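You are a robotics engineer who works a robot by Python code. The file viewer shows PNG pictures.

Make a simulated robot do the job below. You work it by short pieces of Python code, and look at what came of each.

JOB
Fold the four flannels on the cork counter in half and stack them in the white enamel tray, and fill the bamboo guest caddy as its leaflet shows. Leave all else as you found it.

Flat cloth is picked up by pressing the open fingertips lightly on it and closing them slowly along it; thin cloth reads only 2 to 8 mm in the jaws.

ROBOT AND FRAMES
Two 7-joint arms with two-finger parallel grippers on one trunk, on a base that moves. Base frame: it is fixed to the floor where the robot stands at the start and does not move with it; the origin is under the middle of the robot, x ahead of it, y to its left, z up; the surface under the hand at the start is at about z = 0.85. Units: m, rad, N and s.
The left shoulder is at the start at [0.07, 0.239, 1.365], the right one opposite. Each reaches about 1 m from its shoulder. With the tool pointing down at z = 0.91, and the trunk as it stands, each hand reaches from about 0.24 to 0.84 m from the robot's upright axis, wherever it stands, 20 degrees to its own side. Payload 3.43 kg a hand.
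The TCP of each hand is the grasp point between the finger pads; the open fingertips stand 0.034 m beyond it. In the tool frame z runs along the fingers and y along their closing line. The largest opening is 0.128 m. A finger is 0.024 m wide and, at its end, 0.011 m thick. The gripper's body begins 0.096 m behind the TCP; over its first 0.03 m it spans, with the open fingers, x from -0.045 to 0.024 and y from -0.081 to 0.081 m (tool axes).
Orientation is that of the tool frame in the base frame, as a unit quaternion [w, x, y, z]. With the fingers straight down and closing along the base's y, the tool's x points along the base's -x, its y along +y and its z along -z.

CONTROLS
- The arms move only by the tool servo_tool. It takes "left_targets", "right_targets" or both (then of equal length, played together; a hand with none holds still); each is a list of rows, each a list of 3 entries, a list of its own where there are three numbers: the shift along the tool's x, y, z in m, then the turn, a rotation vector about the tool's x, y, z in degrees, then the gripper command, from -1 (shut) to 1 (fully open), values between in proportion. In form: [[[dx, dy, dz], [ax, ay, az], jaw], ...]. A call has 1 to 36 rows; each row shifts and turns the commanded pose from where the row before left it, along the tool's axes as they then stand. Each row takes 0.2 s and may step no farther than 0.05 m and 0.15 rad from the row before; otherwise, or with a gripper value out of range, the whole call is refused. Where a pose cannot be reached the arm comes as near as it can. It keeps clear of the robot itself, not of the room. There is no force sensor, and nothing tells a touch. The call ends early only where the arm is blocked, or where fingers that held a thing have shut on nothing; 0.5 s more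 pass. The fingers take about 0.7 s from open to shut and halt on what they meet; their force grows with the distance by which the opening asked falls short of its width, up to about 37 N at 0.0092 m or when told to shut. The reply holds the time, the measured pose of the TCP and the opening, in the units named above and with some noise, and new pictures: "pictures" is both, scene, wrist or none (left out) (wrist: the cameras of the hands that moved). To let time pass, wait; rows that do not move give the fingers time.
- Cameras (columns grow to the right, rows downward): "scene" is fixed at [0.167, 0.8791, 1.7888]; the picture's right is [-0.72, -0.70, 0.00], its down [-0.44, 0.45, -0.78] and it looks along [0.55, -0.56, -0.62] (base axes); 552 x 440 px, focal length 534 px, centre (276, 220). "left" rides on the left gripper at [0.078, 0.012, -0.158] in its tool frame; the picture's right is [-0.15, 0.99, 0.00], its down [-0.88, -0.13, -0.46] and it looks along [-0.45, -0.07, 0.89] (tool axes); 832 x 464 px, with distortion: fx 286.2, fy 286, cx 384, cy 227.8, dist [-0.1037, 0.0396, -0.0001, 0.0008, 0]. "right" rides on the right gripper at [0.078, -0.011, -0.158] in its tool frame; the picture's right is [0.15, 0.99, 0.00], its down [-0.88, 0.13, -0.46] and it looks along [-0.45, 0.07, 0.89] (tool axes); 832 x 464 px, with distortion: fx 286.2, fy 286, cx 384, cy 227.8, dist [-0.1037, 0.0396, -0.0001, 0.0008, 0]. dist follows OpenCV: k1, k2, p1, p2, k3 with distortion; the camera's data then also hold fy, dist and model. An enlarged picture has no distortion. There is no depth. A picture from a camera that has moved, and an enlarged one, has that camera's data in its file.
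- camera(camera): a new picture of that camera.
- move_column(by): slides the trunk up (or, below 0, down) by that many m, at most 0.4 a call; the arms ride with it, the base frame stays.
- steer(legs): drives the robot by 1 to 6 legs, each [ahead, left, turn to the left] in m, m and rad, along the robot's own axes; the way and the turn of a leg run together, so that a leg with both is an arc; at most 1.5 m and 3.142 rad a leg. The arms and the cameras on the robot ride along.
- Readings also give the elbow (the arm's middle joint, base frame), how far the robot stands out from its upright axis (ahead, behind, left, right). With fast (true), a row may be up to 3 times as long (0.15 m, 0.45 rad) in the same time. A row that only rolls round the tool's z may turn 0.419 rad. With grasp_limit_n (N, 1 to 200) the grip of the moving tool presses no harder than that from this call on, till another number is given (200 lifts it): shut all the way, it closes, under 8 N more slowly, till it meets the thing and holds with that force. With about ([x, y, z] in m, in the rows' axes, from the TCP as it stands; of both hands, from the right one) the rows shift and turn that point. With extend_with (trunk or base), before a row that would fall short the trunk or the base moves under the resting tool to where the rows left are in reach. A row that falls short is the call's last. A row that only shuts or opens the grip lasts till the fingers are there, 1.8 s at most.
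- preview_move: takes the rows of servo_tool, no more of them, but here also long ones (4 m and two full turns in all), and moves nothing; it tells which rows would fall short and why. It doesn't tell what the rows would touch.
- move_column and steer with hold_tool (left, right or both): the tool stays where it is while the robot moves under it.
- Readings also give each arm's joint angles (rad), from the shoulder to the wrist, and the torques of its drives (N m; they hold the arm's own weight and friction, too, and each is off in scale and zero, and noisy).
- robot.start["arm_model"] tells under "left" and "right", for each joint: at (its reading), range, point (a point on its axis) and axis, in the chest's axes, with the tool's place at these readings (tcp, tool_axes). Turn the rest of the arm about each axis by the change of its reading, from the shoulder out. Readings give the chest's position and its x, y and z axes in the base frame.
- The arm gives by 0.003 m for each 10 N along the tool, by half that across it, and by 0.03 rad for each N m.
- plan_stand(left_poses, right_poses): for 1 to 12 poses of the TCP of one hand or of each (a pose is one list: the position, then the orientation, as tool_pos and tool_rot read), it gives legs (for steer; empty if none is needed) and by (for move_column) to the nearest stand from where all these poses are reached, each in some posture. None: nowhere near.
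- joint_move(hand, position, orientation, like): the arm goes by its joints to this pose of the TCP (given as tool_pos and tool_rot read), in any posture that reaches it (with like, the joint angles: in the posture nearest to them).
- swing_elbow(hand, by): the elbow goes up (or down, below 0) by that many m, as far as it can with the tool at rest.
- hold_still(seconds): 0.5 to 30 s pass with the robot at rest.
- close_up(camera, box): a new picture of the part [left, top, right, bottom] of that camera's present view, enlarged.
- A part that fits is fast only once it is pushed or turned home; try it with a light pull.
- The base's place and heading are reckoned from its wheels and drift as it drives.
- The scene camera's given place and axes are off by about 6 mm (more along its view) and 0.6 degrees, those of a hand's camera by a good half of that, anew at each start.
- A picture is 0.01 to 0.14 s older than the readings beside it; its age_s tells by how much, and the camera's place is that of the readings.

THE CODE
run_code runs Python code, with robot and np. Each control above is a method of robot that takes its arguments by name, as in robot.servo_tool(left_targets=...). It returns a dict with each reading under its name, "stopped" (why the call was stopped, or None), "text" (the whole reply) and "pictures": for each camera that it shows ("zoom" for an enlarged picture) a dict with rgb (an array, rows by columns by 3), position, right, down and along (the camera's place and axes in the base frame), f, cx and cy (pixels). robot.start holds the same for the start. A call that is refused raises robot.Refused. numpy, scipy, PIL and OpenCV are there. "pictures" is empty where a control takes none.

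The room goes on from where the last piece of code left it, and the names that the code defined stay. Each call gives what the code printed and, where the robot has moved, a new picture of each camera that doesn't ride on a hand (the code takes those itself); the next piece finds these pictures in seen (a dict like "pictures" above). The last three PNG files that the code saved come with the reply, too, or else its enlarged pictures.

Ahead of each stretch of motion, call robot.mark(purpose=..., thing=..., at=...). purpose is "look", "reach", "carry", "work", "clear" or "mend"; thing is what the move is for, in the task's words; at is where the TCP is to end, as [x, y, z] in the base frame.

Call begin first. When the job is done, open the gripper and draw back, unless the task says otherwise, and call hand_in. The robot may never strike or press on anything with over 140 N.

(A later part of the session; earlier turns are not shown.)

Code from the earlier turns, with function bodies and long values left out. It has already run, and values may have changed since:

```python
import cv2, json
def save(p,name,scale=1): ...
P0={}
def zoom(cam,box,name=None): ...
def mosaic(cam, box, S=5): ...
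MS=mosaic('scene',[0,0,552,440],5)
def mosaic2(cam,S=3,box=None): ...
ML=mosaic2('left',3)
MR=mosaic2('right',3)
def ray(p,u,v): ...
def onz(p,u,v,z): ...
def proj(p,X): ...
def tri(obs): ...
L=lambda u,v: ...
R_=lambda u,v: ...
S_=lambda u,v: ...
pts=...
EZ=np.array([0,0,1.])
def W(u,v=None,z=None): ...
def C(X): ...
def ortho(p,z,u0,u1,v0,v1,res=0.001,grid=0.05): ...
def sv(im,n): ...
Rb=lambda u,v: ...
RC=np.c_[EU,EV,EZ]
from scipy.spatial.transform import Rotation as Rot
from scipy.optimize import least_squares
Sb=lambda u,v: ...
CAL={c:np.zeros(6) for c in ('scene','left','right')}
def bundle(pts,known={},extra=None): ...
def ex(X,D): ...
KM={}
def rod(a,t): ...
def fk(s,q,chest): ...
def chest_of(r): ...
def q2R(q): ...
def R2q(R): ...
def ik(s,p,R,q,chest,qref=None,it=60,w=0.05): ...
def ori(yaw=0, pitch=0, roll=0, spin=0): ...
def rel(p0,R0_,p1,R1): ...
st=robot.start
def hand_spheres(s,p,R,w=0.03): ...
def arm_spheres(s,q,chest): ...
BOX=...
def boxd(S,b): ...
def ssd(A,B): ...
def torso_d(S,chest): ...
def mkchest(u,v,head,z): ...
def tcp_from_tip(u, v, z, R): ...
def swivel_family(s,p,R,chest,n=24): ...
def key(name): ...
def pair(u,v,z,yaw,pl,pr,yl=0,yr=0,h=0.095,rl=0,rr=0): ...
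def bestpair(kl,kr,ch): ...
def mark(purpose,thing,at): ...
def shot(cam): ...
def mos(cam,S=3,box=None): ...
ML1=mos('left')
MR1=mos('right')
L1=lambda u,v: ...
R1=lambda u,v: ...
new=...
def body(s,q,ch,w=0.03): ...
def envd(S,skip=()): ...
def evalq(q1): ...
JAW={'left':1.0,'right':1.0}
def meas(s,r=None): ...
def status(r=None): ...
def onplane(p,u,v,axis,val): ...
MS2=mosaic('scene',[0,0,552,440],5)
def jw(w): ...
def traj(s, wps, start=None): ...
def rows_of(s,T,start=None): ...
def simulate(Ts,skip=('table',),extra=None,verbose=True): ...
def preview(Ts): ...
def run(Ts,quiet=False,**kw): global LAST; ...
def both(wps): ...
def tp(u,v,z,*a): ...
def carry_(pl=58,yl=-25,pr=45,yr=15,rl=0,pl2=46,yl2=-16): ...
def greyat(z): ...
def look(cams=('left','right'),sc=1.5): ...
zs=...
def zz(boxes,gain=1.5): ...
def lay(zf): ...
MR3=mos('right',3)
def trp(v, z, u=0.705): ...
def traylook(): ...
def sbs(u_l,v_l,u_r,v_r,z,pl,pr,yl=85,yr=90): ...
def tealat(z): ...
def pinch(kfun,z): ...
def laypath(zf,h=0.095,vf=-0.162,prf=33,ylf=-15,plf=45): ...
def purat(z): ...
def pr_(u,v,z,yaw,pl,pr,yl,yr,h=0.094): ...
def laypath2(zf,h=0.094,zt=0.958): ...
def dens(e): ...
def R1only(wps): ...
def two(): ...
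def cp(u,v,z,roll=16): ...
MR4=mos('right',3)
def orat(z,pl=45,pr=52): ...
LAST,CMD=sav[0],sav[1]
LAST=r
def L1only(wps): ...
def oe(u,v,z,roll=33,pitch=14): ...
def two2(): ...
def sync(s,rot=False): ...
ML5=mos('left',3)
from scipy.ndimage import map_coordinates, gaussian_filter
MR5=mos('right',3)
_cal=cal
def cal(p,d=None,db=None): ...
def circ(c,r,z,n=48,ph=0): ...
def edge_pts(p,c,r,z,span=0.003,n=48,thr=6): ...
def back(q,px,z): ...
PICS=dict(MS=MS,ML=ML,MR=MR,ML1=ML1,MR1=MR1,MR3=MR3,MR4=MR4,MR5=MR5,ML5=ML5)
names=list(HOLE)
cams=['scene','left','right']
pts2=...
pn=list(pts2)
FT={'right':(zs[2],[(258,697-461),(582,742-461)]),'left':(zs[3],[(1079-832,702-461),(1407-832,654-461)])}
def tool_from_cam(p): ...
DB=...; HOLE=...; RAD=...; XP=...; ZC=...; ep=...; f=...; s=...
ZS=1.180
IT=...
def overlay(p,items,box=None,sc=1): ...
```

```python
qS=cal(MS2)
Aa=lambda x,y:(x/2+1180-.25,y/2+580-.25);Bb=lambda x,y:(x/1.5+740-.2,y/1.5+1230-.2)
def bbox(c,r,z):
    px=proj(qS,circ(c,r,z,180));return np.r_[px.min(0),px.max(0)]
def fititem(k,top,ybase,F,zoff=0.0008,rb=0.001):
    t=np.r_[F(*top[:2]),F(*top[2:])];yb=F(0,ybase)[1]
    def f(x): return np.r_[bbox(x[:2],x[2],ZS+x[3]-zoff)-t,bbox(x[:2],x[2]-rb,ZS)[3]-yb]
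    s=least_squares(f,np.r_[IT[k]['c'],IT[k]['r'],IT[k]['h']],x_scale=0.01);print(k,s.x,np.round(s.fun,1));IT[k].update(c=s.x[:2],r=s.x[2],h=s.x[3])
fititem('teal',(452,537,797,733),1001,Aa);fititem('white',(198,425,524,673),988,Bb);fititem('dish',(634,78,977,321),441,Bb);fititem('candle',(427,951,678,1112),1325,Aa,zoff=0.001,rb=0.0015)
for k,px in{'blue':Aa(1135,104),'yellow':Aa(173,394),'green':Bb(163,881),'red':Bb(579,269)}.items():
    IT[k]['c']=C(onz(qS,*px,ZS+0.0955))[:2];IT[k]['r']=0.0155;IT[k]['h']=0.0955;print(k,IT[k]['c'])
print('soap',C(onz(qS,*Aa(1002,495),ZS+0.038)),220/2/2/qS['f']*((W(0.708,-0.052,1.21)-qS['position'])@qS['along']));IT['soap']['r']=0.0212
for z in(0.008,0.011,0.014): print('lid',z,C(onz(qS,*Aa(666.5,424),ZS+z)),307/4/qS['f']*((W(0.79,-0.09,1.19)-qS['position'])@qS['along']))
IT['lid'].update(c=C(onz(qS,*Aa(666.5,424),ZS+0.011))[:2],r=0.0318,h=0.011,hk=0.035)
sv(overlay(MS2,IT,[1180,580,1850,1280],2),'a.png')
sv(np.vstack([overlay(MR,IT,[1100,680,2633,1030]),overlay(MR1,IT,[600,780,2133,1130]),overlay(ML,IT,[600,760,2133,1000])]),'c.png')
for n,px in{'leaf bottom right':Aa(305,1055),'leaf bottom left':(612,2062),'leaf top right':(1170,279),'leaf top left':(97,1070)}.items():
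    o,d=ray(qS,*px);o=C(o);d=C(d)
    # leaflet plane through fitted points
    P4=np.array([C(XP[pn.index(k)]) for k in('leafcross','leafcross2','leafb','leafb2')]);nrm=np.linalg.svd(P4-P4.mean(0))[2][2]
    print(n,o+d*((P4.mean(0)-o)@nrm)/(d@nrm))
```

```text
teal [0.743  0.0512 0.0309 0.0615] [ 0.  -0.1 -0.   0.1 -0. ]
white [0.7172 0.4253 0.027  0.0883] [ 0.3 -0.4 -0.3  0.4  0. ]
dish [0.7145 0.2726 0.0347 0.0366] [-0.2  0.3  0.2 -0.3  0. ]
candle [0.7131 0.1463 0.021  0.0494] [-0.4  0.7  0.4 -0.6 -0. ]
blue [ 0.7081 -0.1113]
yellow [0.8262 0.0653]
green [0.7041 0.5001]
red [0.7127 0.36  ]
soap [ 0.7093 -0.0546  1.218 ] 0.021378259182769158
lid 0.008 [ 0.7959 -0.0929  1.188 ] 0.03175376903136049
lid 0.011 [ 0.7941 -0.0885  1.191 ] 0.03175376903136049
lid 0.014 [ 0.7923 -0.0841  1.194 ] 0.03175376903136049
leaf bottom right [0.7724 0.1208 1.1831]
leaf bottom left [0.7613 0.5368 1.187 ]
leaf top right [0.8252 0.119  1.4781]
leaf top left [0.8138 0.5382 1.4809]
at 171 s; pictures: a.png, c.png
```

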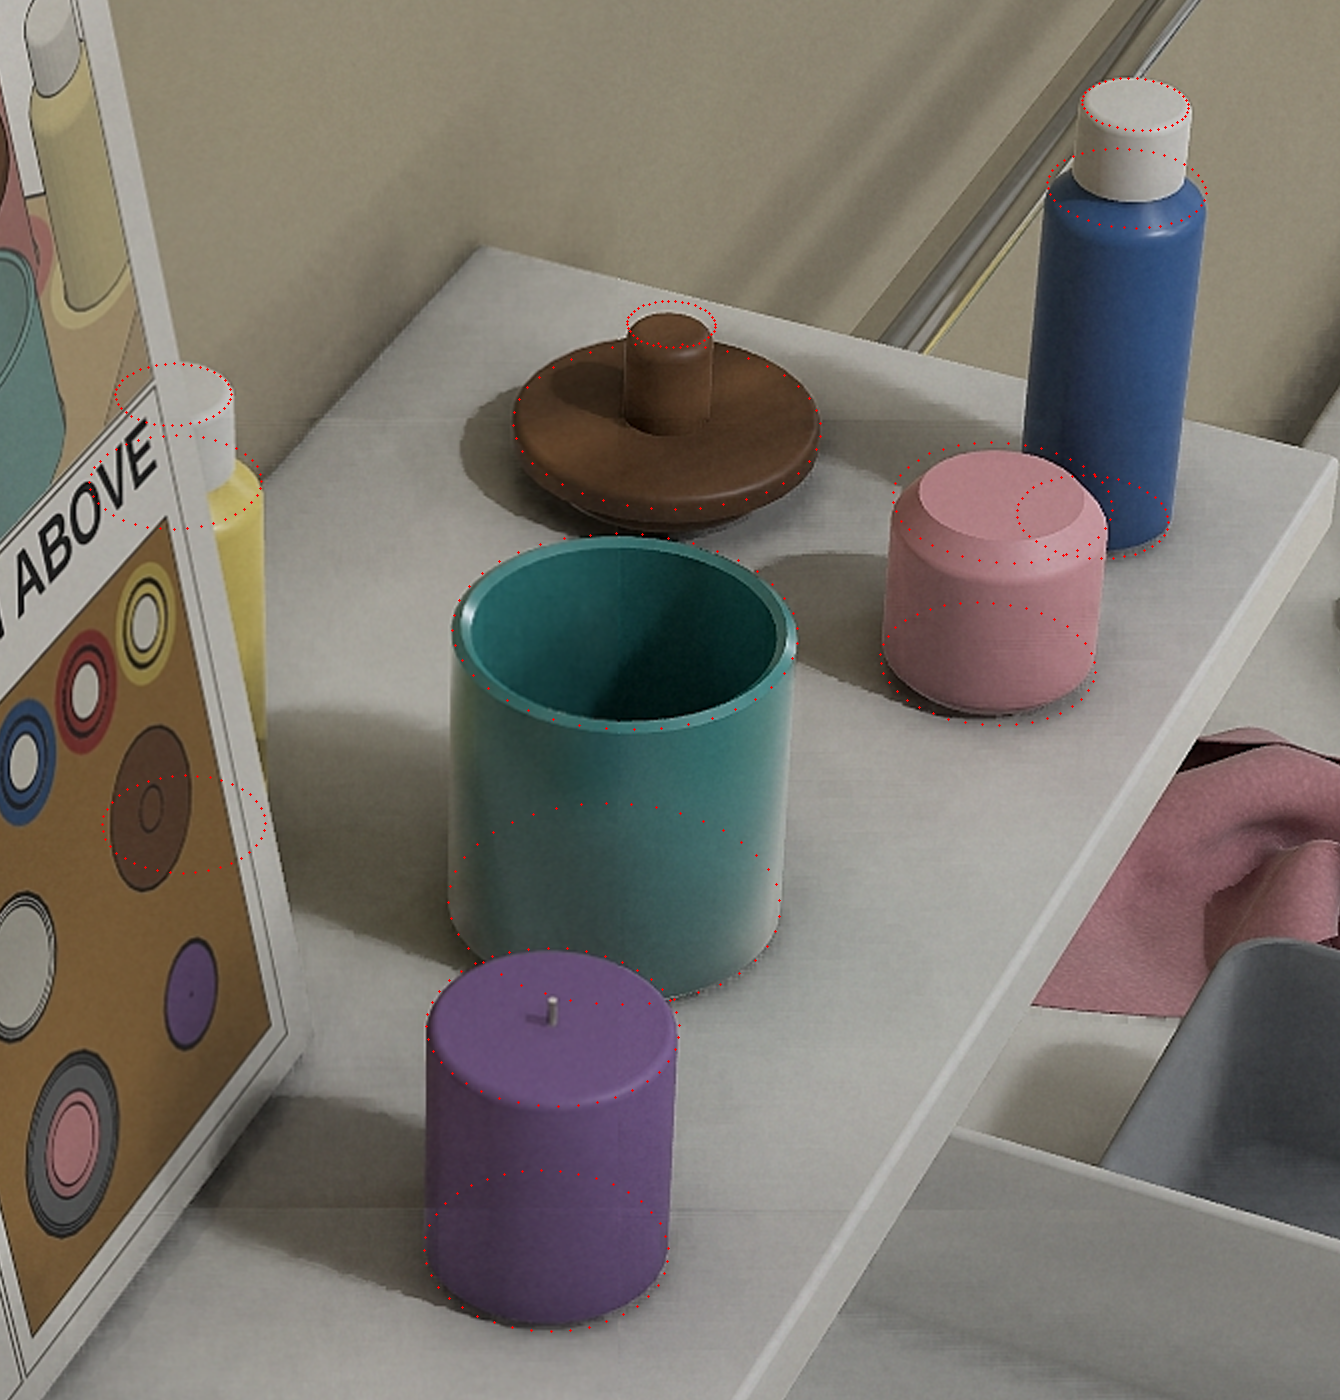

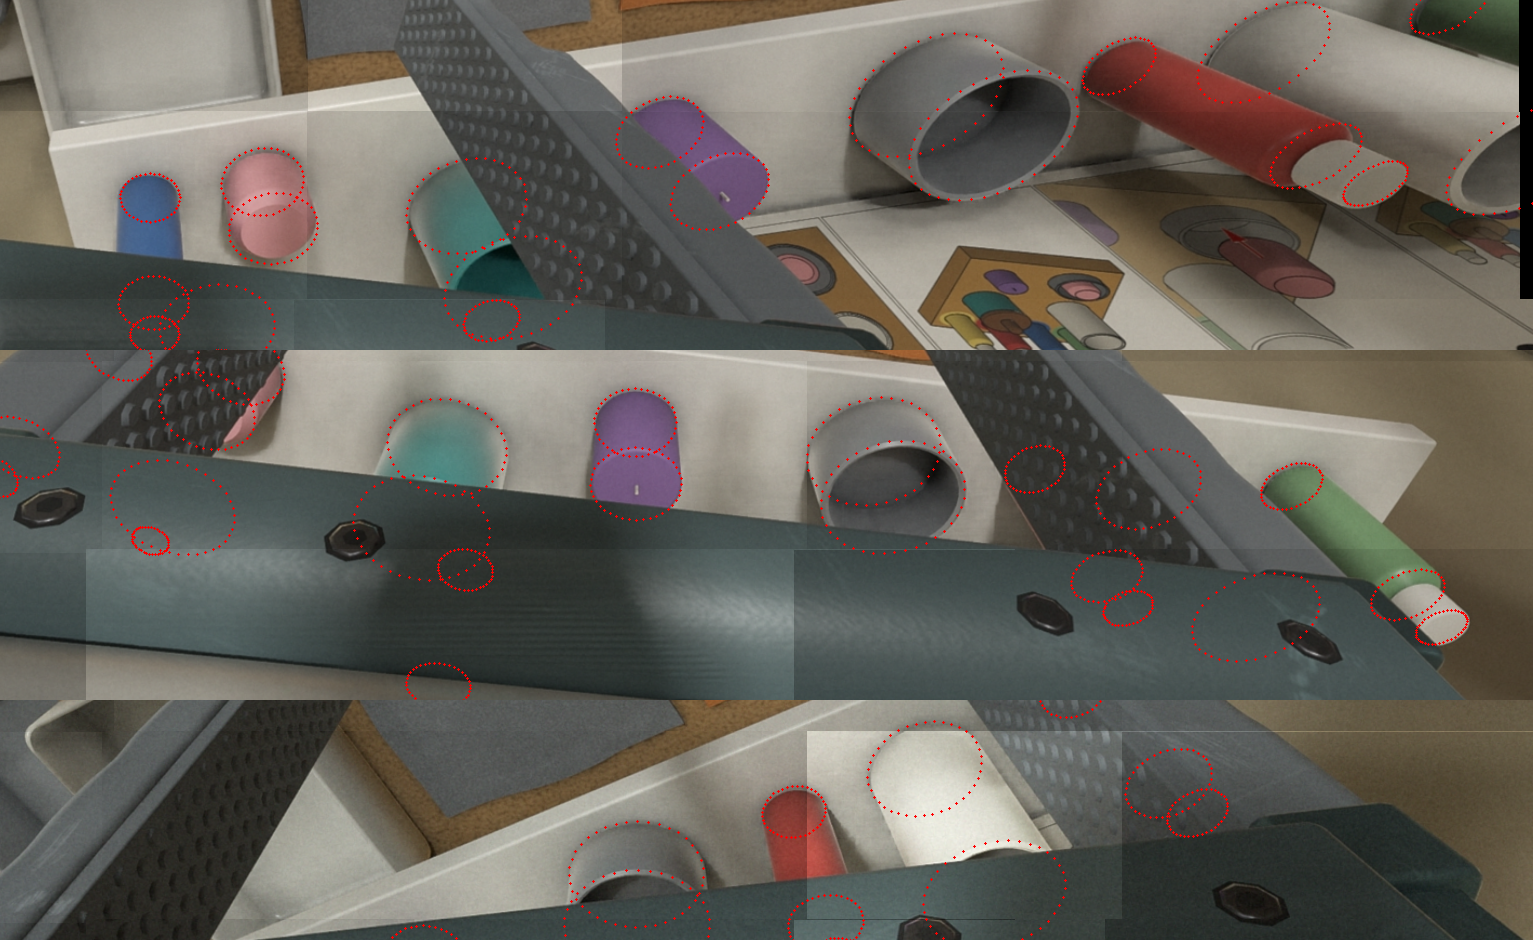

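```python
ims=[]
for p in(ML5,MR5):
    q=cal(p);im=p['rgb'].copy()
    for h,r_ in(('hteal',0.0317),('hwhite',0.0277),('hb',0.017),('hg',0.017)):
        for d,col in((0.018,(255,0,0)),(0.022,(0,255,0)),(0.026,(0,128,255))):
            for x,y in proj(q,circ(HOLE[h],r_,ZC-d,40)): cv2.circle(im,(int(x+.5),int(y+.5)),1,col,-1)
    c=proj(q,W(0.46,-0.09,0.87))[0];x0=int(max(0,c[0]-300));y0=int(max(0,c[1]-220));ims.append(np.clip(im[y0:y0+440,x0:x0+600]*1.5,0,255).astype('uint8'))
sv(cv2.resize(np.hstack(ims),None,fx=1.4,fy=1.4),'a.png')
for k in('items','leaf1','leaf2','leaf3'): BOX.pop(k,None)
for i in range(10):
    z0=1.18+0.03*i;u0=0.768+0.179*(z0-1.18)
    BOX['leafR%d'%i]=[u0,u0+0.02,0.118,0.33,z0,z0+0.03];BOX['leafL%d'%i]=[u0-0.007,u0+0.02,0.33,0.54,z0,z0+0.03]
for k in IT: IT[k]['z']=ZS
IT['lid']['h']=0.033
def cyld(S,it):
    c=S[:,:3]@RC;out=[]
    parts=[(it['r'],0,it['h'])]
    if it['h']>0.095: parts=[(0.016,0,0.078),(0.0105,0.078,0.0955)]
    if it is IT['lid']: parts=[(0.032,0,0.015),(0.009,0.015,0.033)]
    for r_,a,b in parts:
        dr=np.linalg.norm(c[:,:2]-it['c'],axis=1)-r_;dz=np.maximum(it['z']+a-c[:,2],c[:,2]-it['z']-b)
        out.append(np.hypot(np.maximum(dr,0),np.maximum(dz,0))+np.minimum(np.maximum(dr,dz),0)-S[:,3])
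    return np.min(out)
HELD={'left':None,'right':None};TGT={'left':None,'right':None}
def finger_pts(p,R,w):
    o=[]
    for sg in(-1,1):
        for z in np.r_[0.034,0.028,0.02,0.012,np.arange(0.011,-0.097,-0.01)]:
            th=0.011 if z>0.0115 else 0.02
            for x in(-0.012,0,0.012):
                for y in(0,th): o.append([x,sg*(w/2+y),z,0])
    o=np.array(o);return np.c_[o[:,:3]@R.T+p,o[:,3]]
def extra(s,B,p,R,w):
    S=np.r_[finger_pts(p,R,w),B[14:]];d={}
    for k,it in IT.items():
        if k not in(HELD['left'],HELD['right'],TGT[s]): d[k]=cyld(S,it)
    if HELD[s]:
        it=IT[HELD[s]];b=p+R@it['off'];O=np.r_[tuple(np.c_[circ(C(b)[:2],it['r'],b[2]+z,16),np.zeros(16)] for z in(0,it['h']*0.4,it['h']*0.8))]
        for k,o in IT.items():
            if k not in(HELD['left'],HELD['right']): d['obj-'+k]=cyld(O,o)
        for k in BOX:
            if k!='caddy' and k!='table': d['obj-'+k]=boxd(O,BOX[k]).min()
    return d
def sim(T,thr=0.03):
    import io,contextlib
    QS=simulate2(T,thr);return QS
def simulate2(Ts,thr):
    ch=chest_of(LAST);Q={s:np.array(LAST[s+'_joint angles']) for s in('left','right')}
    n=len(next(iter(Ts.values())));worst={};QS=[]
    def upd(k,d,i):
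        if k not in worst or d<worst[k][0]: worst[k]=(round(float(d),3),i)
    for i in range(n):
        B={}
        for s in Q:
            if s in Ts:
                p,R,j=Ts[s][i];q,e=ik(s,p,R,Q[s],ch,it=25);w=(j+1)*0.064
                if e>2e-3:
                    upd(s+' IK',-e,i)
                Q[s]=q
            else: p,R=CMD[s];w=(JAW[s]+1)*0.064
            if HELD[s]: w=IT[HELD[s]]['gw']
            B[s]=np.r_[hand_spheres(s,p,R,w),arm_spheres(s,Q[s],ch)]
            if s in Ts:
                S=np.r_[finger_pts(p,R,w),B[s][14:]]
                for k,b in BOX.items(): upd(s[0]+':'+k.rstrip('0123456789'),boxd(S,b).min(),i)
                upd(s[0]+':torso',torso_d(B[s][:-2],ch).min(),i)
                for k,d in extra(s,B[s],p,R,w).items(): upd(s[0]+':'+k.rstrip('0123456789'),d,i)
        upd('arms',ssd(B['left'],B['right']),i);QS.append({s:Q[s].copy() for s in Q})
    print({k:v for k,v in worst.items() if v[0]<thr or k=='arms'})
    for s in Ts:
        rr=rows_of(s,Ts[s]);qq=np.array([x[s] for x in QS]);lim=KM[s]['lim']
        print(s,'n',len(rr),'max step %.3f m %.1f deg'%(max(np.linalg.norm(x[0]) for x in rr),max(np.linalg.norm(x[1]) for x in rr)),'end q',np.round(Q[s],2),'limit margin',np.round(np.minimum(qq-lim[:,0],lim[:,1]-qq).min(0),2))
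    return QS
def gp(c,ztip,yaw,pitch,dx=None):
    # grasp of an upright cylinder at c: the finger's lowest corner at height ztip, dx behind the axis
    R=ori(yaw,pitch);e=np.array([np.cos(np.radians(yaw)),np.sin(np.radians(yaw))])
    dx=0.004 if dx is None else dx
    t=np.array(c)+e*(0.012*np.cos(np.radians(pitch))-dx)
    return (tcp_from_tip(t[0],t[1],ztip,R),R)
def shift(k,du=0,dv=0,dz=0,back=0): return (k[0]+W(du,dv,dz)-back*k[1][:,2],k[1])
print(len(hand_spheres('left',*CMD['left'])))
gRed=gp(IT['red']['c'],ZS+0.0805,0,25);gBlue=gp(IT['blue']['c'],ZS+0.0805,0,25)
TGT.update(left='red',right='blue')
T={'left':traj('left',[(7,tp(0.57,0.25,1.20,-5,30),None),(6,tp(0.625,0.345,1.315,-2,30),jw(0.036)),(4,shift(gRed,back=0.045),None)]),
   'right':traj('right',[(7,tp(0.57,-0.125,1.17,8,32),None),(6,tp(0.625,-0.115,1.31,3,28),jw(0.04)),(4,shift(gBlue,back=0.045),None)])}
sim(T);preview(T)
```

```text
30
{'arms': (0.127, 0)}
left n 17 max step 0.044 m 2.7 deg end q [ 1.51  0.82 -0.96  1.78  1.29 -1.86  0.82] limit margin [1.45 0.88 1.35 0.11 1.49 0.12 1.53]
right n 17 max step 0.035 m 1.4 deg end q [ 1.65  0.55 -1.16  1.8   1.31 -1.85  1.15] limit margin [1.31 0.95 1.11 0.02 1.48 0.12 1.62]
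PREVIEW: every row is in reach
at 171 s; pictures: scene, a.png
```

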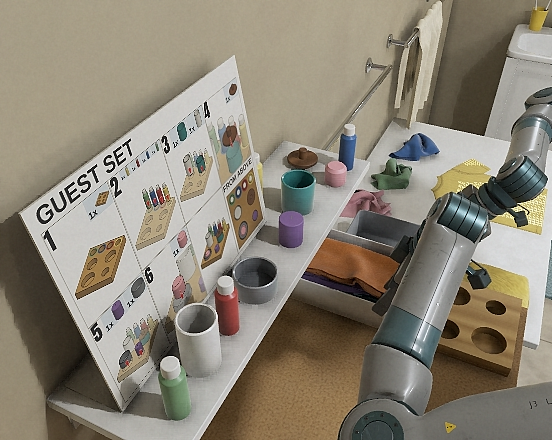

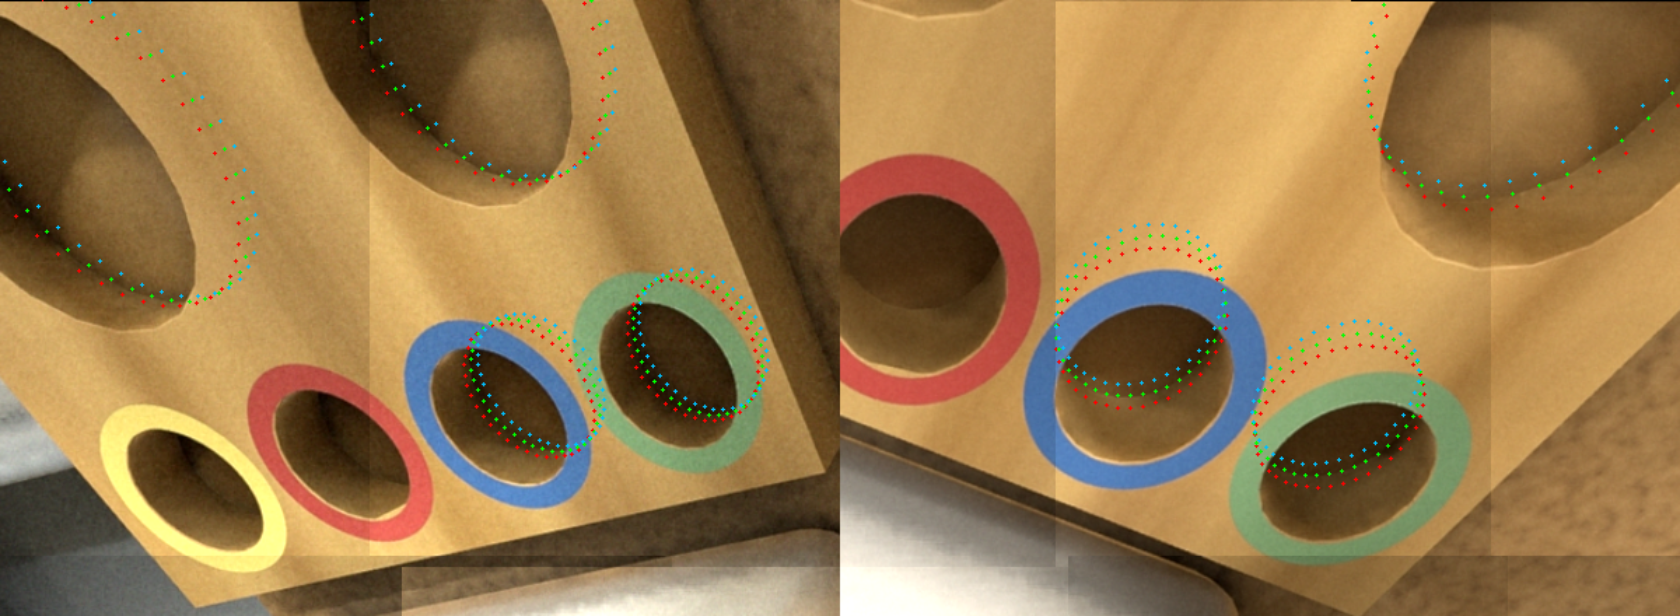

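```python
ZF=ZC-0.022
def dry(T1,T2f):
    global LAST,CMD
    QS=sim(T1);sav=(LAST,dict(CMD),dict(JAW));LAST=dict(LAST)
    for s in T1: LAST[s+'_joint angles']=list(QS[-1][s]);CMD[s]=T1[s][-1][:2];JAW[s]=T1[s][-1][2]
    try: T2f()
    finally: LAST,CMD=sav[0],sav[1];JAW.update(sav[2])
def chk():
    for yaw in(-35,-55):
        sim({'left':traj('left',[(4,tp(0.63,0.33,1.31,-5,25),None),(10,gp((0.50,-0.05),1.03,yaw,25),None),(5,gp(HOLE['hr'],ZF+0.0805,yaw,25),None)])})
    for yaw in(25,45):
        sim({'right':traj('right',[(4,tp(0.63,-0.11,1.31,5,25),None),(10,gp((0.52,-0.09),1.03,yaw,25),None),(5,gp(HOLE['hb'],ZF+0.0805,yaw,25),None)])})
dry(T,chk)
sync('right')
T={'left':traj('left',[(7,tp(0.57,0.25,1.20,-5,30),None),(6,tp(0.625,0.345,1.315,-2,30),jw(0.036)),(4,shift(gRed,back=0.045),None)]),
   'right':traj('right',[(7,tp(0.575,-0.125,1.16,8,32),None),(6,tp(0.625,-0.115,1.31,3,28),jw(0.04)),(4,shift(gBlue,back=0.045),None)])}
mark('reach','red bottle',gRed[0]);run(T)
def itemview(s,keys,half=70,name=None):
    b=cal(shot(s));it=IT[keys[0]];c=proj(b,W(*it['c'],it['z']+it['h']*0.6))[0]
    x0=np.clip(c[0]-half*1.793,0,832-2*half*1.793);y0=np.clip(c[1]-half,0,464-2*half)
    z=zoom(s,[x0,y0,x0+2*half*1.793,y0+2*half]);z['cam']=s;return z
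def draw(z,circles,gain=1.0):
    q=cal(z);im=np.clip(z['rgb']*gain,0,255).astype('uint8')
    for c,r_,zz_,col in circles:
        for x,y in proj(q,circ(c,r_,zz_,48)): cv2.circle(im,(int(x+.5),int(y+.5)),1,col,-1)
    return im
def model(k):
    it=IT[k];z=it['z'];R_=(255,0,0) if k!='red' else (0,255,0)
    if it['h']>0.095: return [(it['c'],0.016,z+0.001,R_),(it['c'],0.0108,z+0.0945,R_)]
    if k=='lid': return [(it['c'],0.0318,z+0.011,R_),(it['c'],0.009,z+0.031,R_)]
    return [(it['c'],it['r'],z+0.001,R_),(it['c'],it['r'] if k!='soap' else 0.0158,z+it['h']-0.0005,R_)]
zl=itemview('left',['red'],60);zr=itemview('right',['blue'],60)
sv(np.vstack([draw(zl,model('red')+model('white')+model('dish')),draw(zr,model('blue')+model('soap')+model('lid'))]),'a.png')
```

```text
{'arms': (0.127, 0)}
left n 17 max step 0.044 m 2.7 deg end q [ 1.51  0.82 -0.96  1.78  1.29 -1.86  0.82] limit margin [1.45 0.88 1.35 0.11 1.49 0.12 1.53]
right n 17 max step 0.035 m 1.4 deg end q [ 1.65  0.55 -1.16  1.8   1.31 -1.85  1.15] limit margin [1.31 0.95 1.11 0.02 1.48 0.12 1.62]
{'arms': (0.168, 12)}
left n 19 max step 0.062 m 4.1 deg end q [ 1.03  0.01 -1.54  1.87  0.66 -1.57  1.15] limit margin [1.45 0.42 1.03 0.23 1.44 0.09 1.82]
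{'l:trayN': (0.029, 18), 'arms': (0.175, 11)}
left n 19 max step 0.062 m 7.0 deg end q [ 1.    0.08 -1.47  1.87  0.74 -1.45  0.73] limit margin [1.45 0.48 1.1  0.25 1.44 0.09 2.05]
{'arms': (0.312, 0)}
right n 19 max step 0.039 m 2.7 deg end q [ 0.96  0.76 -1.46  2.36  0.65 -1.46  1.12] limit margin [1.31 0.96 1.11 0.11 1.43 0.12 1.77]
{'r:trayN': (0.029, 18), 'arms': (0.312, 0)}
right n 19 max step 0.039 m 5.6 deg end q [ 0.92  0.83 -1.37  2.31  0.8  -1.29  0.66] limit margin [1.31 0.96 1.2  0.16 1.43 0.12 1.78]
t 175.8 stopped None chest z 1.3649
left [0.6864 0.3593 1.3372] err mm [ 0.3 -0.7  0. ] deg [-0.3  0.3 -0.1] w 0.0374 q [1.6, 0.85, -1.077, 1.798, 1.351, -1.796, 0.855] elb [0.39 0.59 1.39]
right [ 0.6816 -0.1113  1.3376] err mm [-0.1  0.1  0.4] deg [-0.   0.1  0.1] w 0.0407 q [1.751, 0.593, -1.299, 1.815, 1.391, -1.744, 1.178] elb [ 0.46 -0.41  1.44]
at 176 s; pictures: scene, a.png
```

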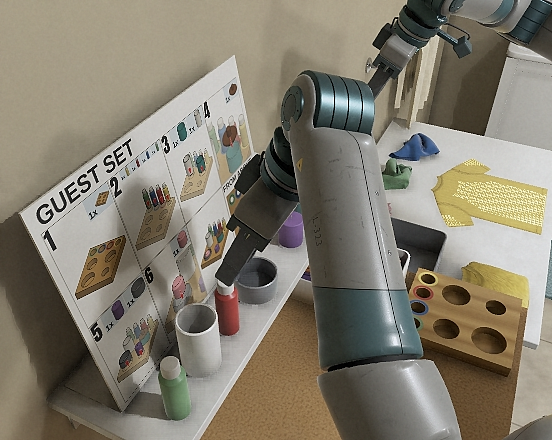

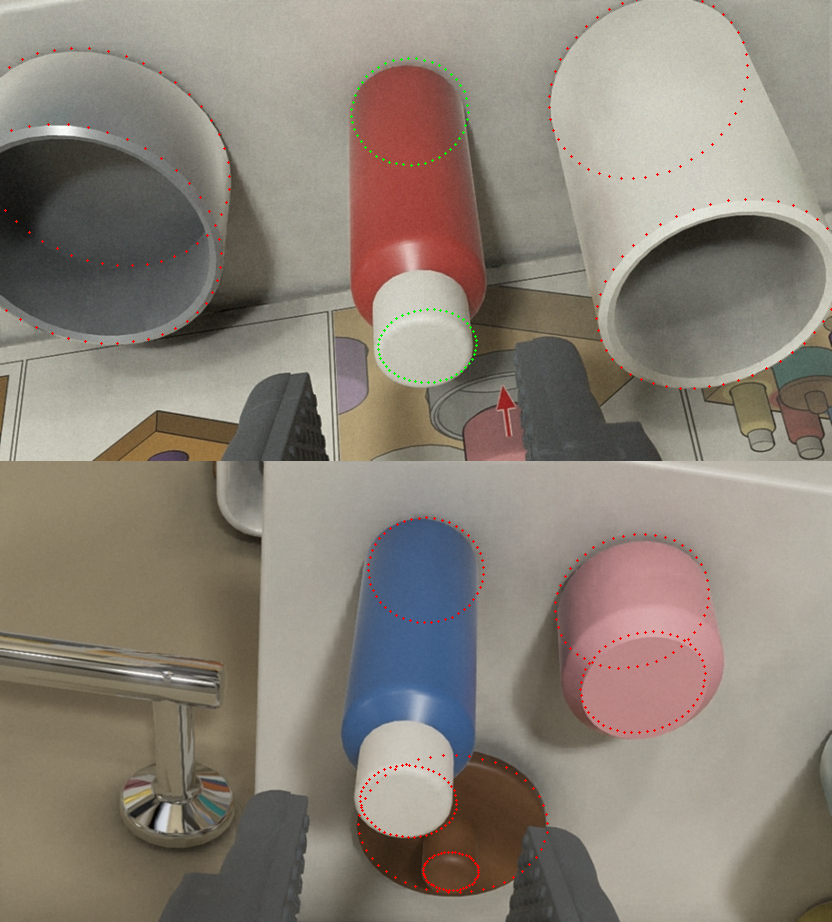

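```python
def parts(k,dr=0):
    it=IT[k];r_=it['r']+dr;h=it['h']
    if h>0.095: return [[(r_-0.002,0.0),(r_,0.002),(r_,0.072),(r_-0.001,0.0745)],[(0.0107,0.080),(0.0107,h-0.0015),(0.0092,h)]]
    if k=='lid': return [[(r_-0.0015,0.008),(r_,0.0095),(r_,0.0125),(r_-0.0015,0.014)]]
    if k=='soap': return [[(r_-0.005,0),(r_,0.005),(r_,h-0.005),(r_-0.0055,h)]]
    if k=='candle': return [[(r_-0.002,0),(r_,0.002),(r_,h-0.002),(r_-0.002,h)]]
    return [[(r_-0.002,0),(r_,0.002),(r_,h-0.0008),(r_-0.0008,h)]]
def hulls(q,k,base,dr=0,tilt=(0,0)):
    Rt=RC@Rot.from_rotvec([tilt[0],tilt[1],0]).as_matrix();t=np.linspace(0,2*np.pi,96,endpoint=False);out=[]
    for pr in parts(k,dr):
        X=np.vstack([np.c_[r_*np.cos(t),r_*np.sin(t),np.full(96,z)] for r_,z in pr])@Rt.T+W(base)
        px=proj(q,X).astype(np.float32);out.append(cv2.convexHull(px)[:,0].astype(np.float32))
    return out
def sil_edges(p,k,base,dr=0,tilt=(0,0),span=0.0022,step=0.0015,occ=None):
    q=cal(p);H=hulls(q,k,base,dr,tilt);sc=q['f']/((W(base)-q['position'])@q['along'])
    if '_g' not in p: p['_g']=np.stack([gaussian_filter(p['rgb'][...,i].astype(np.float32),0.9) for i in range(3)],-1)
    g=p['_g'];out=[]
    for hi,h in enumerate(H):
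        hh=np.vstack([h,h[:1]]);sl=np.r_[0,np.cumsum(np.linalg.norm(np.diff(hh,axis=0),axis=1))]
        for s_ in np.arange(0,sl[-1],step*sc):
            i=min(np.searchsorted(sl,s_,'right')-1,len(h)-1);d=hh[i+1]-hh[i];L_=np.linalg.norm(d)
            if L_<1e-6: continue
            x=hh[i]+d*(s_-sl[i])/L_;nn=np.array([d[1],-d[0]])/L_
            if any(cv2.pointPolygonTest(o,(float(x[0]),float(x[1])),True)>-2 for j,o in enumerate(H) if j!=hi): continue
            if occ is not None and any(cv2.pointPolygonTest(o,(float(x[0]),float(x[1])),True)>-span*sc for o in occ): continue
            ds=np.linspace(-span,span,41)*sc;px=x+ds[:,None]*nn
            if px.min()<3 or px[:,0].max()>g.shape[1]-4 or px[:,1].max()>g.shape[0]-4: continue
            v=np.log(12+np.stack([map_coordinates(g[...,c],[px[:,1],px[:,0]],order=1) for c in range(3)],-1))
            gr=np.linalg.norm(v[4:]-v[:-4],axis=1);m=gr.argmax()
            if m in(0,len(gr)-1) or gr[m]<0.05: continue
            lo=hi2=m
            while lo>0 and gr[lo-1]>0.6*gr[m]: lo-=1
            while hi2<len(gr)-1 and gr[hi2+1]>0.6*gr[m]: hi2+=1
            kk=(np.arange(lo,hi2+1)*gr[lo:hi2+1]).sum()/gr[lo:hi2+1].sum()+2
            out.append([hi,*(x+np.interp(kk,range(41),ds)*nn)])
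    return np.array(out).reshape(-1,3),sc
def sdist(h,P):
    a=h.astype(float);d=np.roll(a,-1,0)-a;L_=np.linalg.norm(d,axis=1);m=L_>1e-6;a=a[m];d=d[m]/L_[m,None];nn=np.c_[d[:,1],-d[:,0]]
    if ((a.mean(0)-a)*nn).sum(1).mean()>0: nn=-nn
    return np.einsum('pej,ej->pe',P[:,None]-a[None],nn).max(1)
def occ_of(p,s):
    q=cal(p);pp,R=meas(s);w=LAST[s+'_width'];F=finger_pts(pp,R,w)[:,:3];n=len(F)//2
    return [cv2.convexHull(proj(q,G).astype(np.float32))[:,0] for G in(F[:n],F[n:])]
def fitobj(k,views,base,sig=(0.01,0.01,0.0004,0.0003,1e-4,1e-4),occs=None,wts=None,show=True,span=0.0025):
    x0=np.r_[base,0,0,0];x=x0.copy();sig=np.array(sig);Qs=[cal(p) for p in views];wts=wts or [1]*len(views)
    for it in range(3):
        E=[sil_edges(p,k,x[:3],x[3],x[4:],span if it==0 else 0.0014,occ=None if occs is None else occs[i]) for i,p in enumerate(views)]
        def f(x):
            r=[(x-x0)/sig*3]
            for q,(e,sc),w_ in zip(Qs,E,wts):
                for hi,h in enumerate(hulls(q,k,x[:3],x[3],x[4:])):
                    P=e[e[:,0]==hi,1:]
                    if len(P): r.append(w_*sdist(h,P)/sc/0.0003)
            return np.concatenate(r)
        def jac(x):
            f0=f(x);return np.stack([(f(x+np.eye(6)[i]*d)-f0)/d for i,d in enumerate([1e-4]*4+[2e-3]*2)],1)
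        def loss(z):
            rho=np.array([np.log1p(z),1/(1+z),-1/(1+z)**2]);rho[:,:6]=[z[:6],np.ones(6),np.zeros(6)];return rho
        s=least_squares(f,x,jac=jac,loss=loss,x_scale=[1e-3]*4+[1e-2]*2,max_nfev=20);x=s.x
    ims=[]
    for p,q,(e,sc) in zip(views,Qs,E):
        im=p['rgb'].copy();H=hulls(q,k,x[:3],x[3],x[4:])
        for h in H: cv2.polylines(im,[np.round(h*8).astype(np.int32)],True,(0,255,0),1,cv2.LINE_AA,3)
        for _,a,b in e: cv2.circle(im,(int(a+.5),int(b+.5)),1,(255,0,255),-1)
        ims.append(im)
    print(k,'fit',np.round(x[:3],4),'dr %.4f'%x[3],'tilt deg',np.round(np.degrees(x[4:]),1),'n',[len(e) for e,_ in E],'med mm %.2f'%(np.median(np.abs(s.fun[6:]))*0.3))
    return x,ims
for k in('red','blue','green','yellow'): IT[k]['r']=0.0158
out=[]
for k,z_,s_ in(('red',zl,'left'),('blue',zr,'right')):
    x,ims=fitobj(k,[z_],[*IT[k]['c'],ZS],occs=[occ_of(z_,s_)]);out.append(ims[0])
    x,ims=fitobj(k,[z_,MS2],[*IT[k]['c'],ZS],occs=[occ_of(z_,s_),None],wts=[1,0.6],sig=(0.01,0.01,0.003,0.0003,1e-4,1e-4))
sv(np.vstack(out),'a.png')
```

```text
red fit [0.7141 0.359  1.1802] dr 0.0001 tilt deg [-0.  0.] n [144] med mm 0.10
red fit [0.7134 0.3591 1.1811] dr 0.0000 tilt deg [0. 0.] n [144, 117] med mm 0.10
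blue fit [ 0.7081 -0.1127  1.1802] dr 0.0001 tilt deg [-0.  0.] n [142] med mm 0.26
blue fit [ 0.7084 -0.1126  1.1804] dr -0.0000 tilt deg [-0.  0.] n [140, 135] med mm 0.13
at 176 s; pictures: a.png
```

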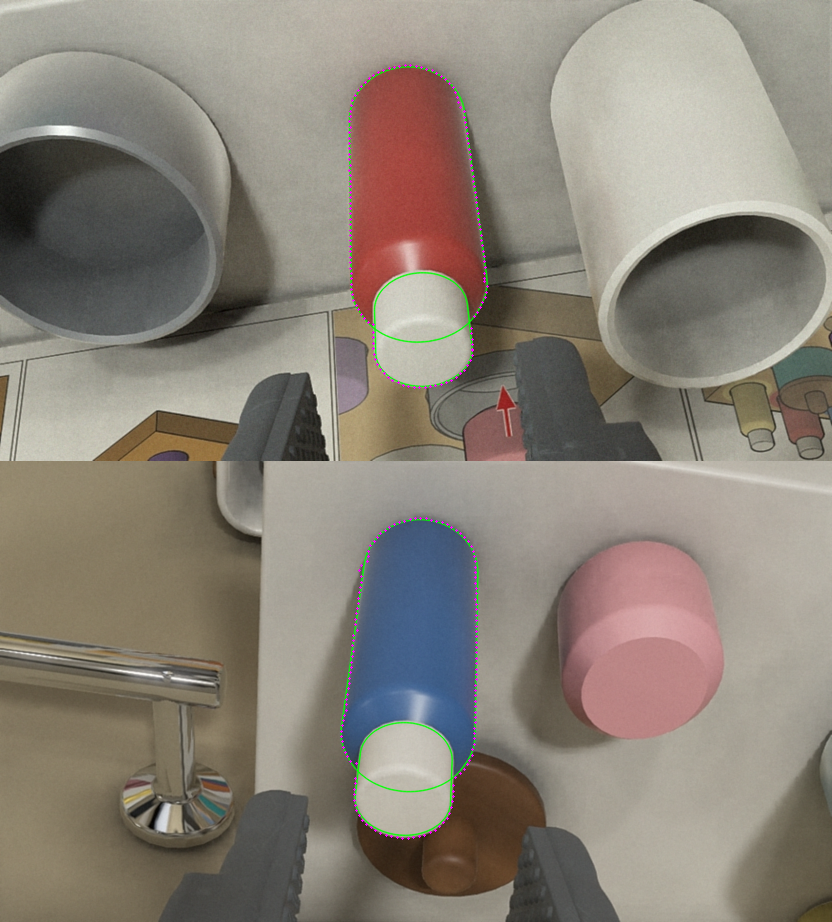

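```python
ZS=1.1805
for k in IT: IT[k]['z']=ZS
IT['red']['c']=np.array([0.7137,0.359]);IT['blue']['c']=np.array([0.7083,-0.1126])
gRed=gp(IT['red']['c'],ZS+0.081,0,25);gBlue=gp(IT['blue']['c'],ZS+0.081,0,25)
T={'left':traj('left',[(5,gRed,None)]),'right':traj('right',[(5,gBlue,None)])};sim(T)
mark('reach','red bottle',gRed[0]);run(T,quiet=True)
run({s:traj(s,[(1,None,-1)]) for s in('left','right')},grasp_limit_n=15)
def took(s,k):
    p,R=meas(s);off=R.T@(W(*IT[k]['c'],IT[k]['z'])-p);print('off',off);IT[k]['off']=off;IT[k]['gw']=LAST[s+'_width'];IT[k]['Rg']=R.copy();HELD[s]=k;TGT[s]=None
took('left','red');took('right','blue')
zl=itemview('left',['red'],70);zr=itemview('right',['blue'],70);out=[]
for k,z_,s_ in(('red',zl,'left'),('blue',zr,'right')):
    x,ims=fitobj(k,[z_],[*IT[k]['c'],ZS],occs=[occ_of(z_,s_)],sig=(0.01,0.01,0.0003,0.0002,0.02,0.02));out.append(ims[0])
sv(np.vstack(out),'a.png')
```

```text
{'l:white': (0.01, 3), 'arms': (0.311, 0)}
left n 5 max step 0.013 m 0.0 deg end q [ 1.53  0.84 -1.11  1.76  1.29 -1.72  0.82] limit margin [1.38 1.24 1.46 0.73 1.53 0.22 2.16]
right n 5 max step 0.013 m 0.0 deg end q [ 1.69  0.59 -1.33  1.78  1.32 -1.68  1.15] limit margin [1.23 0.99 1.23 0.71 1.48 0.27 1.83]
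t 179.1 stopped None chest z 1.365
left [0.7068 0.3588 1.2967] err mm [ 0.6 -0.2 -0.7] deg [-0.1  0.1 -0.1] w 0.0209 q [1.546, 0.846, -1.117, 1.777, 1.293, -1.717, 0.838] elb [0.39 0.59 1.37]
right [ 0.7013 -0.1122  1.2974] err mm [0.5 0.4 0. ] deg [-0.   0.1  0.1] w 0.0202 q [1.696, 0.597, -1.339, 1.796, 1.328, -1.676, 1.159] elb [ 0.46 -0.41  1.42]
off [0.0427 0.0004 0.1083]
off [ 0.0429 -0.0004  0.109 ]
red fit [0.7143 0.359  1.1805] dr 0.0001 tilt deg [0.5 0.1] n [115] med mm 0.07
blue fit [ 0.7075 -0.1133  1.1805] dr -0.0002 tilt deg [-0.8  1.2] n [117] med mm 0.14
at 179 s; pictures: scene, a.png
```

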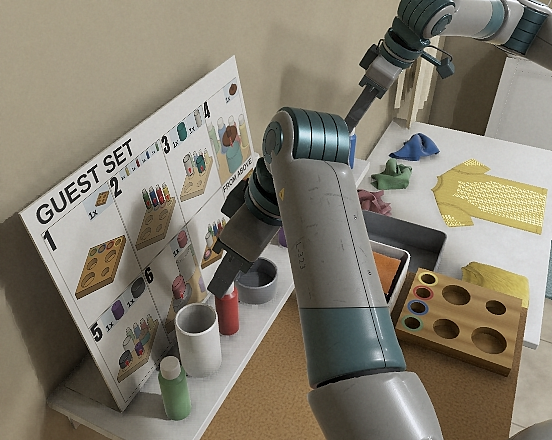

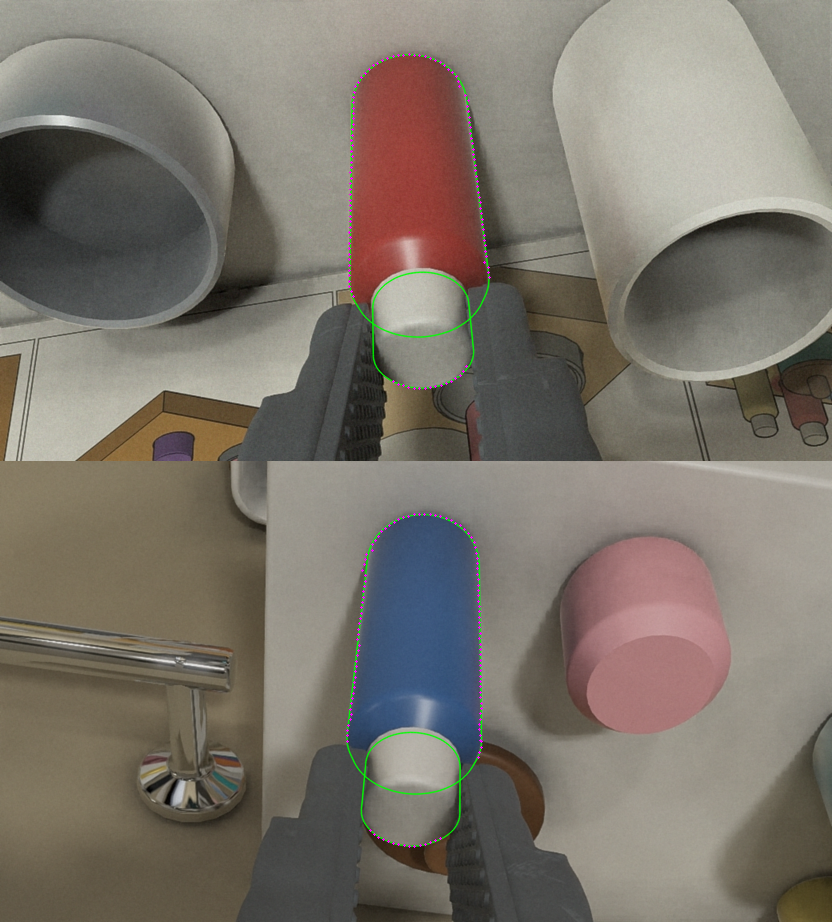

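```python
def op(s,c,z,yaw=0):
    it=IT[HELD[s]];R=rod(EZ,np.radians(yaw))@it['Rg'];return (W(c[0],c[1],z)-R@it['off'],R)
def pad(T):
    n=max(len(t) for t in T.values());return {s:t+[t[-1]]*(n-len(t)) for s,t in T.items()}
cR=IT['red']['c'];cB=IT['blue']['c']
T=pad({'left':traj('left',[(3,op('left',cR-[0.003,0],1.203),None),(4,op('left',(0.63,0.335),1.21,-4),None),(8,op('left',(0.535,0.08),1.06,-28),None),(6,op('left',(0.50,-0.12),0.925,-44),None),(4,op('left',HOLE['hr'],ZC+0.006,-45),None)]),
 'right':traj('right',[(3,op('right',cB-[0.003,0],1.203),None),(6,op('right',(0.62,-0.16),1.20,10),None)])})
sim(T);preview(T)
mark('carry','red bottle',T['left'][-1][0]);run(T)
def hover(s,h,half=75,sig=(0.004,0.004,0.0004,0.0002,0.015,0.015),scene=True):
    k=HELD[s];it=IT[k];p,R=meas(s);b=C(p+R@it['off']);it['c']=b[:2];it['z']=b[2]
    z_=itemview(s,[k],half);views=[z_];occ=[occ_of(z_,s)];w=[1]
    c=proj(cal(MS2),W(b)+[0,0,it['h']*0.3])[0]/5;x0=np.clip(c[0]-46,0,460);y0=np.clip(c[1]-36.5,0,366)
    zs_=zoom('scene',[x0,y0,x0+92,y0+73]);zs_['cam']='scene'
    x,ims=fitobj(k,views,b,sig=sig,occs=occ,wts=w)
    q=cal(z_);off=[]
    for hh in HOLE:
        px=edge_pts(z_,HOLE[hh],RAD[hh],ZC,0.0025)
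        if len(px)>=14:
            bb=back(q,px,ZC)[:,:2];s_=least_squares(lambda d:(np.linalg.norm(bb-HOLE[hh]-d,axis=1)-RAD[hh])/0.0002,[0,0],loss='cauchy',x_scale=1e-3);inl=int((np.abs(s_.fun)<1.5).sum());off.append((hh,inl,np.round(s_.x*1000,1)))
    print('hole offsets mm',off);tc=HOLE[h] if isinstance(h,str) else h
    print('object minus hole mm',np.round((x[:2]-tc)*1000,1),'nominal',np.round((b[:2]-tc)*1000,1))
    im=ims[0]
    for hh in HOLE:
        for a,b_ in proj(q,circ(HOLE[hh],RAD[hh],ZC,48)): cv2.circle(im,(int(a+.5),int(b_+.5)),1,(255,255,255),-1)
    qs=cal(zs_);im2=zs_['rgb'].copy()
    for hl in hulls(qs,k,x[:3],x[3],x[4:]):
        for a,b_ in hl[::3]: cv2.circle(im2,(int(a+.5),int(b_+.5)),1,(0,255,0),-1)
    for hh in HOLE:
        for a,b_ in proj(qs,circ(HOLE[hh],RAD[hh],ZC,32)): cv2.circle(im2,(int(a+.5),int(b_+.5)),1,(255,255,255),-1)
    H_=max(im.shape[0],im2.shape[0]);sv(np.hstack([np.pad(i,((0,H_-i.shape[0]),(0,0),(0,0))) for i in(im,im2)]),'a.png')
    return x
x=hover('left','hr',85)
```

```text
{'l:white': (0.018, 0), 'l:obj-white': (0.023, 0), 'l:obj-shelf': (0.004, 0), 'r:obj-soap': (0.023, 0), 'r:obj-shelf': (0.004, 0), 'r:obj-brR': (0.021, 0), 'arms': (0.128, 18)}
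left n 25 max step 0.049 m 3.5 deg end q [ 1.16  0.04 -1.58  1.9   0.8  -1.46  1.06] limit margin [1.38 0.44 0.98 0.22 1.43 0.21 1.78]
right n 25 max step 0.023 m 2.4 deg end q [ 1.71  0.79 -1.26  2.07  1.46 -1.69  1.07] limit margin [1.24 0.98 1.23 0.45 1.4  0.31 1.85]
PREVIEW: every row is in reach
t 185.4 stopped None chest z 1.3649
left [ 0.4944 -0.1344  1.0023] err mm [ 0.3 -0.6 -0.5] deg [0.1 0.1 0.2] w 0.0209 q [1.176, 0.037, -1.593, 1.908, 0.803, -1.457, 1.077] elb [0.49 0.27 1.2 ]
right [ 0.6133 -0.1597  1.3169] err mm [0.2 1.1 0. ] deg [-0.   0.  -0.2] w 0.0202 q [1.719, 0.796, -1.262, 2.077, 1.468, -1.688, 1.086] elb [ 0.41 -0.48  1.42]
red fit [ 0.4994 -0.1384  0.8861] dr 0.0001 tilt deg [ 0.6 -0. ] n [116] med mm 0.12
hole offsets mm [('hy', 32, array([-0.6,  1.2])), ('hr', 33, array([-0.7,  1.1])), ('hb', 23, array([-0.7,  0.9])), ('hteal', 31, array([-0.7,  1. ]))]
object minus hole mm [0.3 0.2] nominal [ 0.1 -0.3]
at 185 s; pictures: scene, a.png
```

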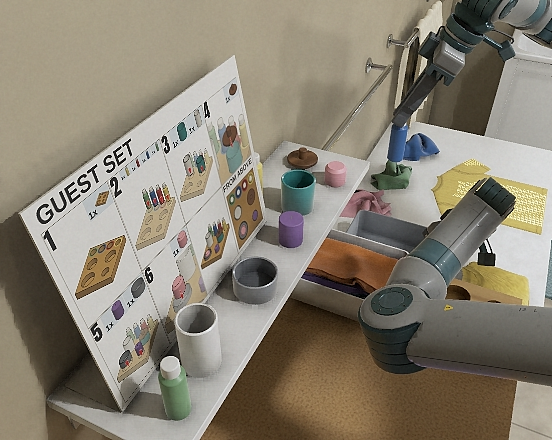

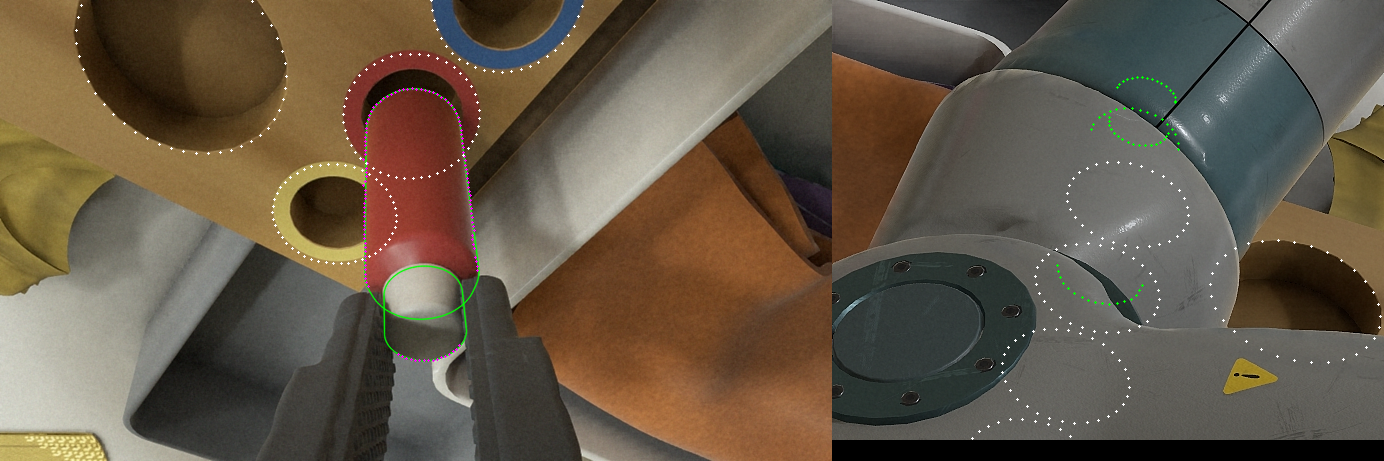

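```python
def one(s,wps): return {s:traj(s,wps)}
def perr(s): return C(meas(s)[0]-CMD[s][0])*1000
def insert(s,d,ztop,zfin,thing,first=0.005):
    it=IT[HELD[s]];k0=CMD[s];zb=(k0[0]+k0[1]@it['off'])[2];e0=perr(s)
    mark('carry',thing,shift(k0,d[0],d[1],zfin-zb)[0])
    run(one(s,[(2,shift(k0,d[0],d[1],ztop+0.003-zb),None),(3,shift(k0,d[0],d[1],ztop-first-zb),None)]),quiet=True);e=perr(s);print('err before',e0,'in mouth',e)
    if e[2]-e0[2]>1.5 or LAST['stopped']: print('BLOCKED');return False
    run(one(s,[(4,shift(k0,d[0],d[1],zfin-zb),None)]),quiet=True);e=perr(s);print('err at floor',e,LAST[s+'_width'])
    return e[2]-e0[2]<2.0
ok=insert('left',(-0.0006,0.0006),ZC,ZF,'red bottle');print(ok)
x=hover('left','hr',85,sig=(0.004,0.004,0.003,0.0002,0.015,0.015))
```

```text
err before [ 0.2838 -0.5863 -0.4533] in mouth [ 0.1215 -0.6216 -0.2533]
err at floor [-0.6078 -0.278   0.1467] 0.0209
True
red fit [ 0.4975 -0.1366  0.86  ] dr 0.0001 tilt deg [ 0.3 -0.5] n [86] med mm 0.08
hole offsets mm [('hy', 28, array([-0.7,  1.3])), ('hr', 35, array([-0.8,  1.2])), ('hb', 31, array([-0.8,  1. ])), ('hteal', 40, array([-0.7,  1.2]))]
object minus hole mm [-1.6  1.9] nominal [-1.3  0.8]
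at 188 s; pictures: scene, a.png
```

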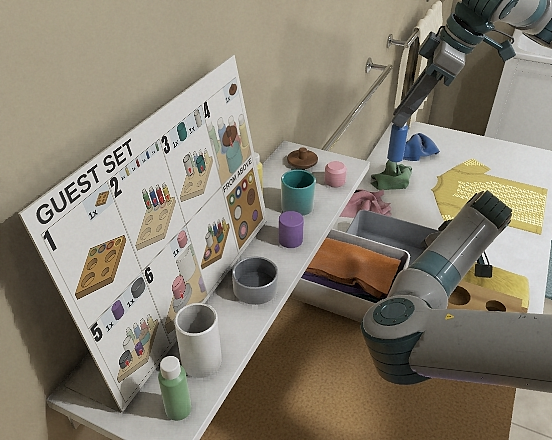

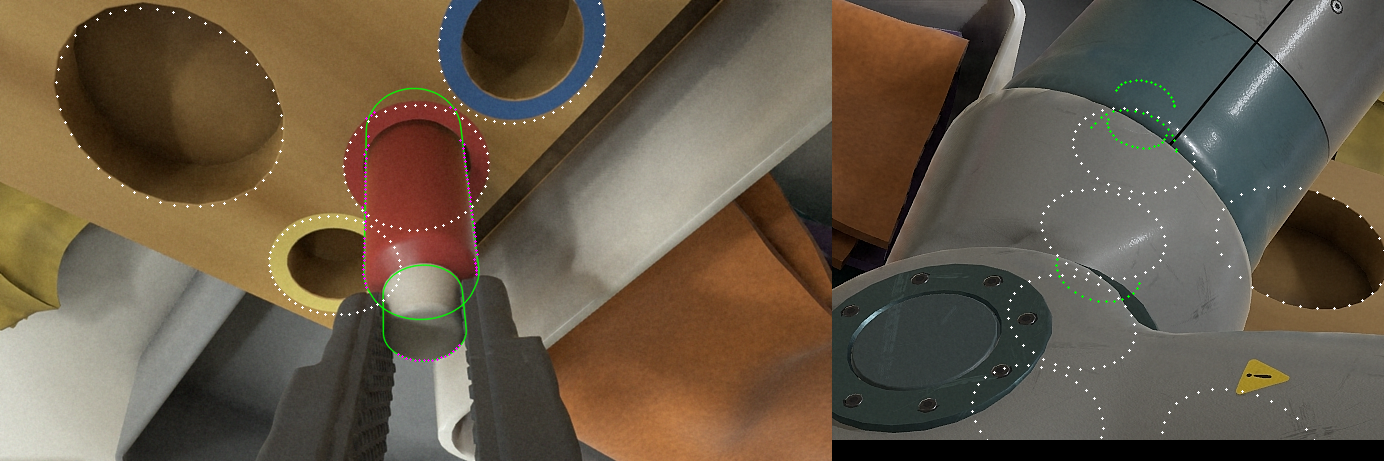

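```python
def placed(s,c,z):
    k=HELD[s];IT[k]['c']=np.array(c);IT[k]['z']=z;HELD[s]=None;TGT[s]=k
mark('clear','red bottle',shift(CMD['left'],back=0.04)[0]);run(one('left',[(1,None,jw(0.034))]),quiet=True);placed('left',HOLE['hr'],ZF)
gGreen=gp(IT['green']['c'],ZS+0.081,0,25)
T=pad({'left':traj('left',[(3,shift(CMD['left'],dz=0.015,back=0.03),None),(7,tp(0.515,0.09,1.11,-28,26),None),(9,tp(0.61,0.44,1.305,-4,27),jw(0.038)),(4,shift(gGreen,back=0.045),None)]),
 'right':traj('right',[(5,None,None),(8,op('right',(0.54,-0.125),1.05,25),None),(6,op('right',(0.50,-0.085),0.93,34),None),(4,op('right',HOLE['hb'],ZC+0.006,35),None)])})
sim(T);preview(T)
```

```text
{'r:red': (0.026, 22), 'r:obj-red': (0.018, 22), 'arms': (0.149, 5)}
left n 23 max step 0.053 m 3.2 deg end q [ 1.59  1.07 -1.08  1.67  1.39 -1.71  0.53] limit margin [1.38 0.46 0.95 0.09 1.37 0.29 1.72]
right n 23 max step 0.029 m 2.5 deg end q [ 1.15  0.81 -1.58  2.38  0.78 -1.33  1.01] limit margin [1.25 1.19 0.99 0.07 1.4  0.32 1.92]
PREVIEW: every row is in reach
at 189 s; pictures: scene
```

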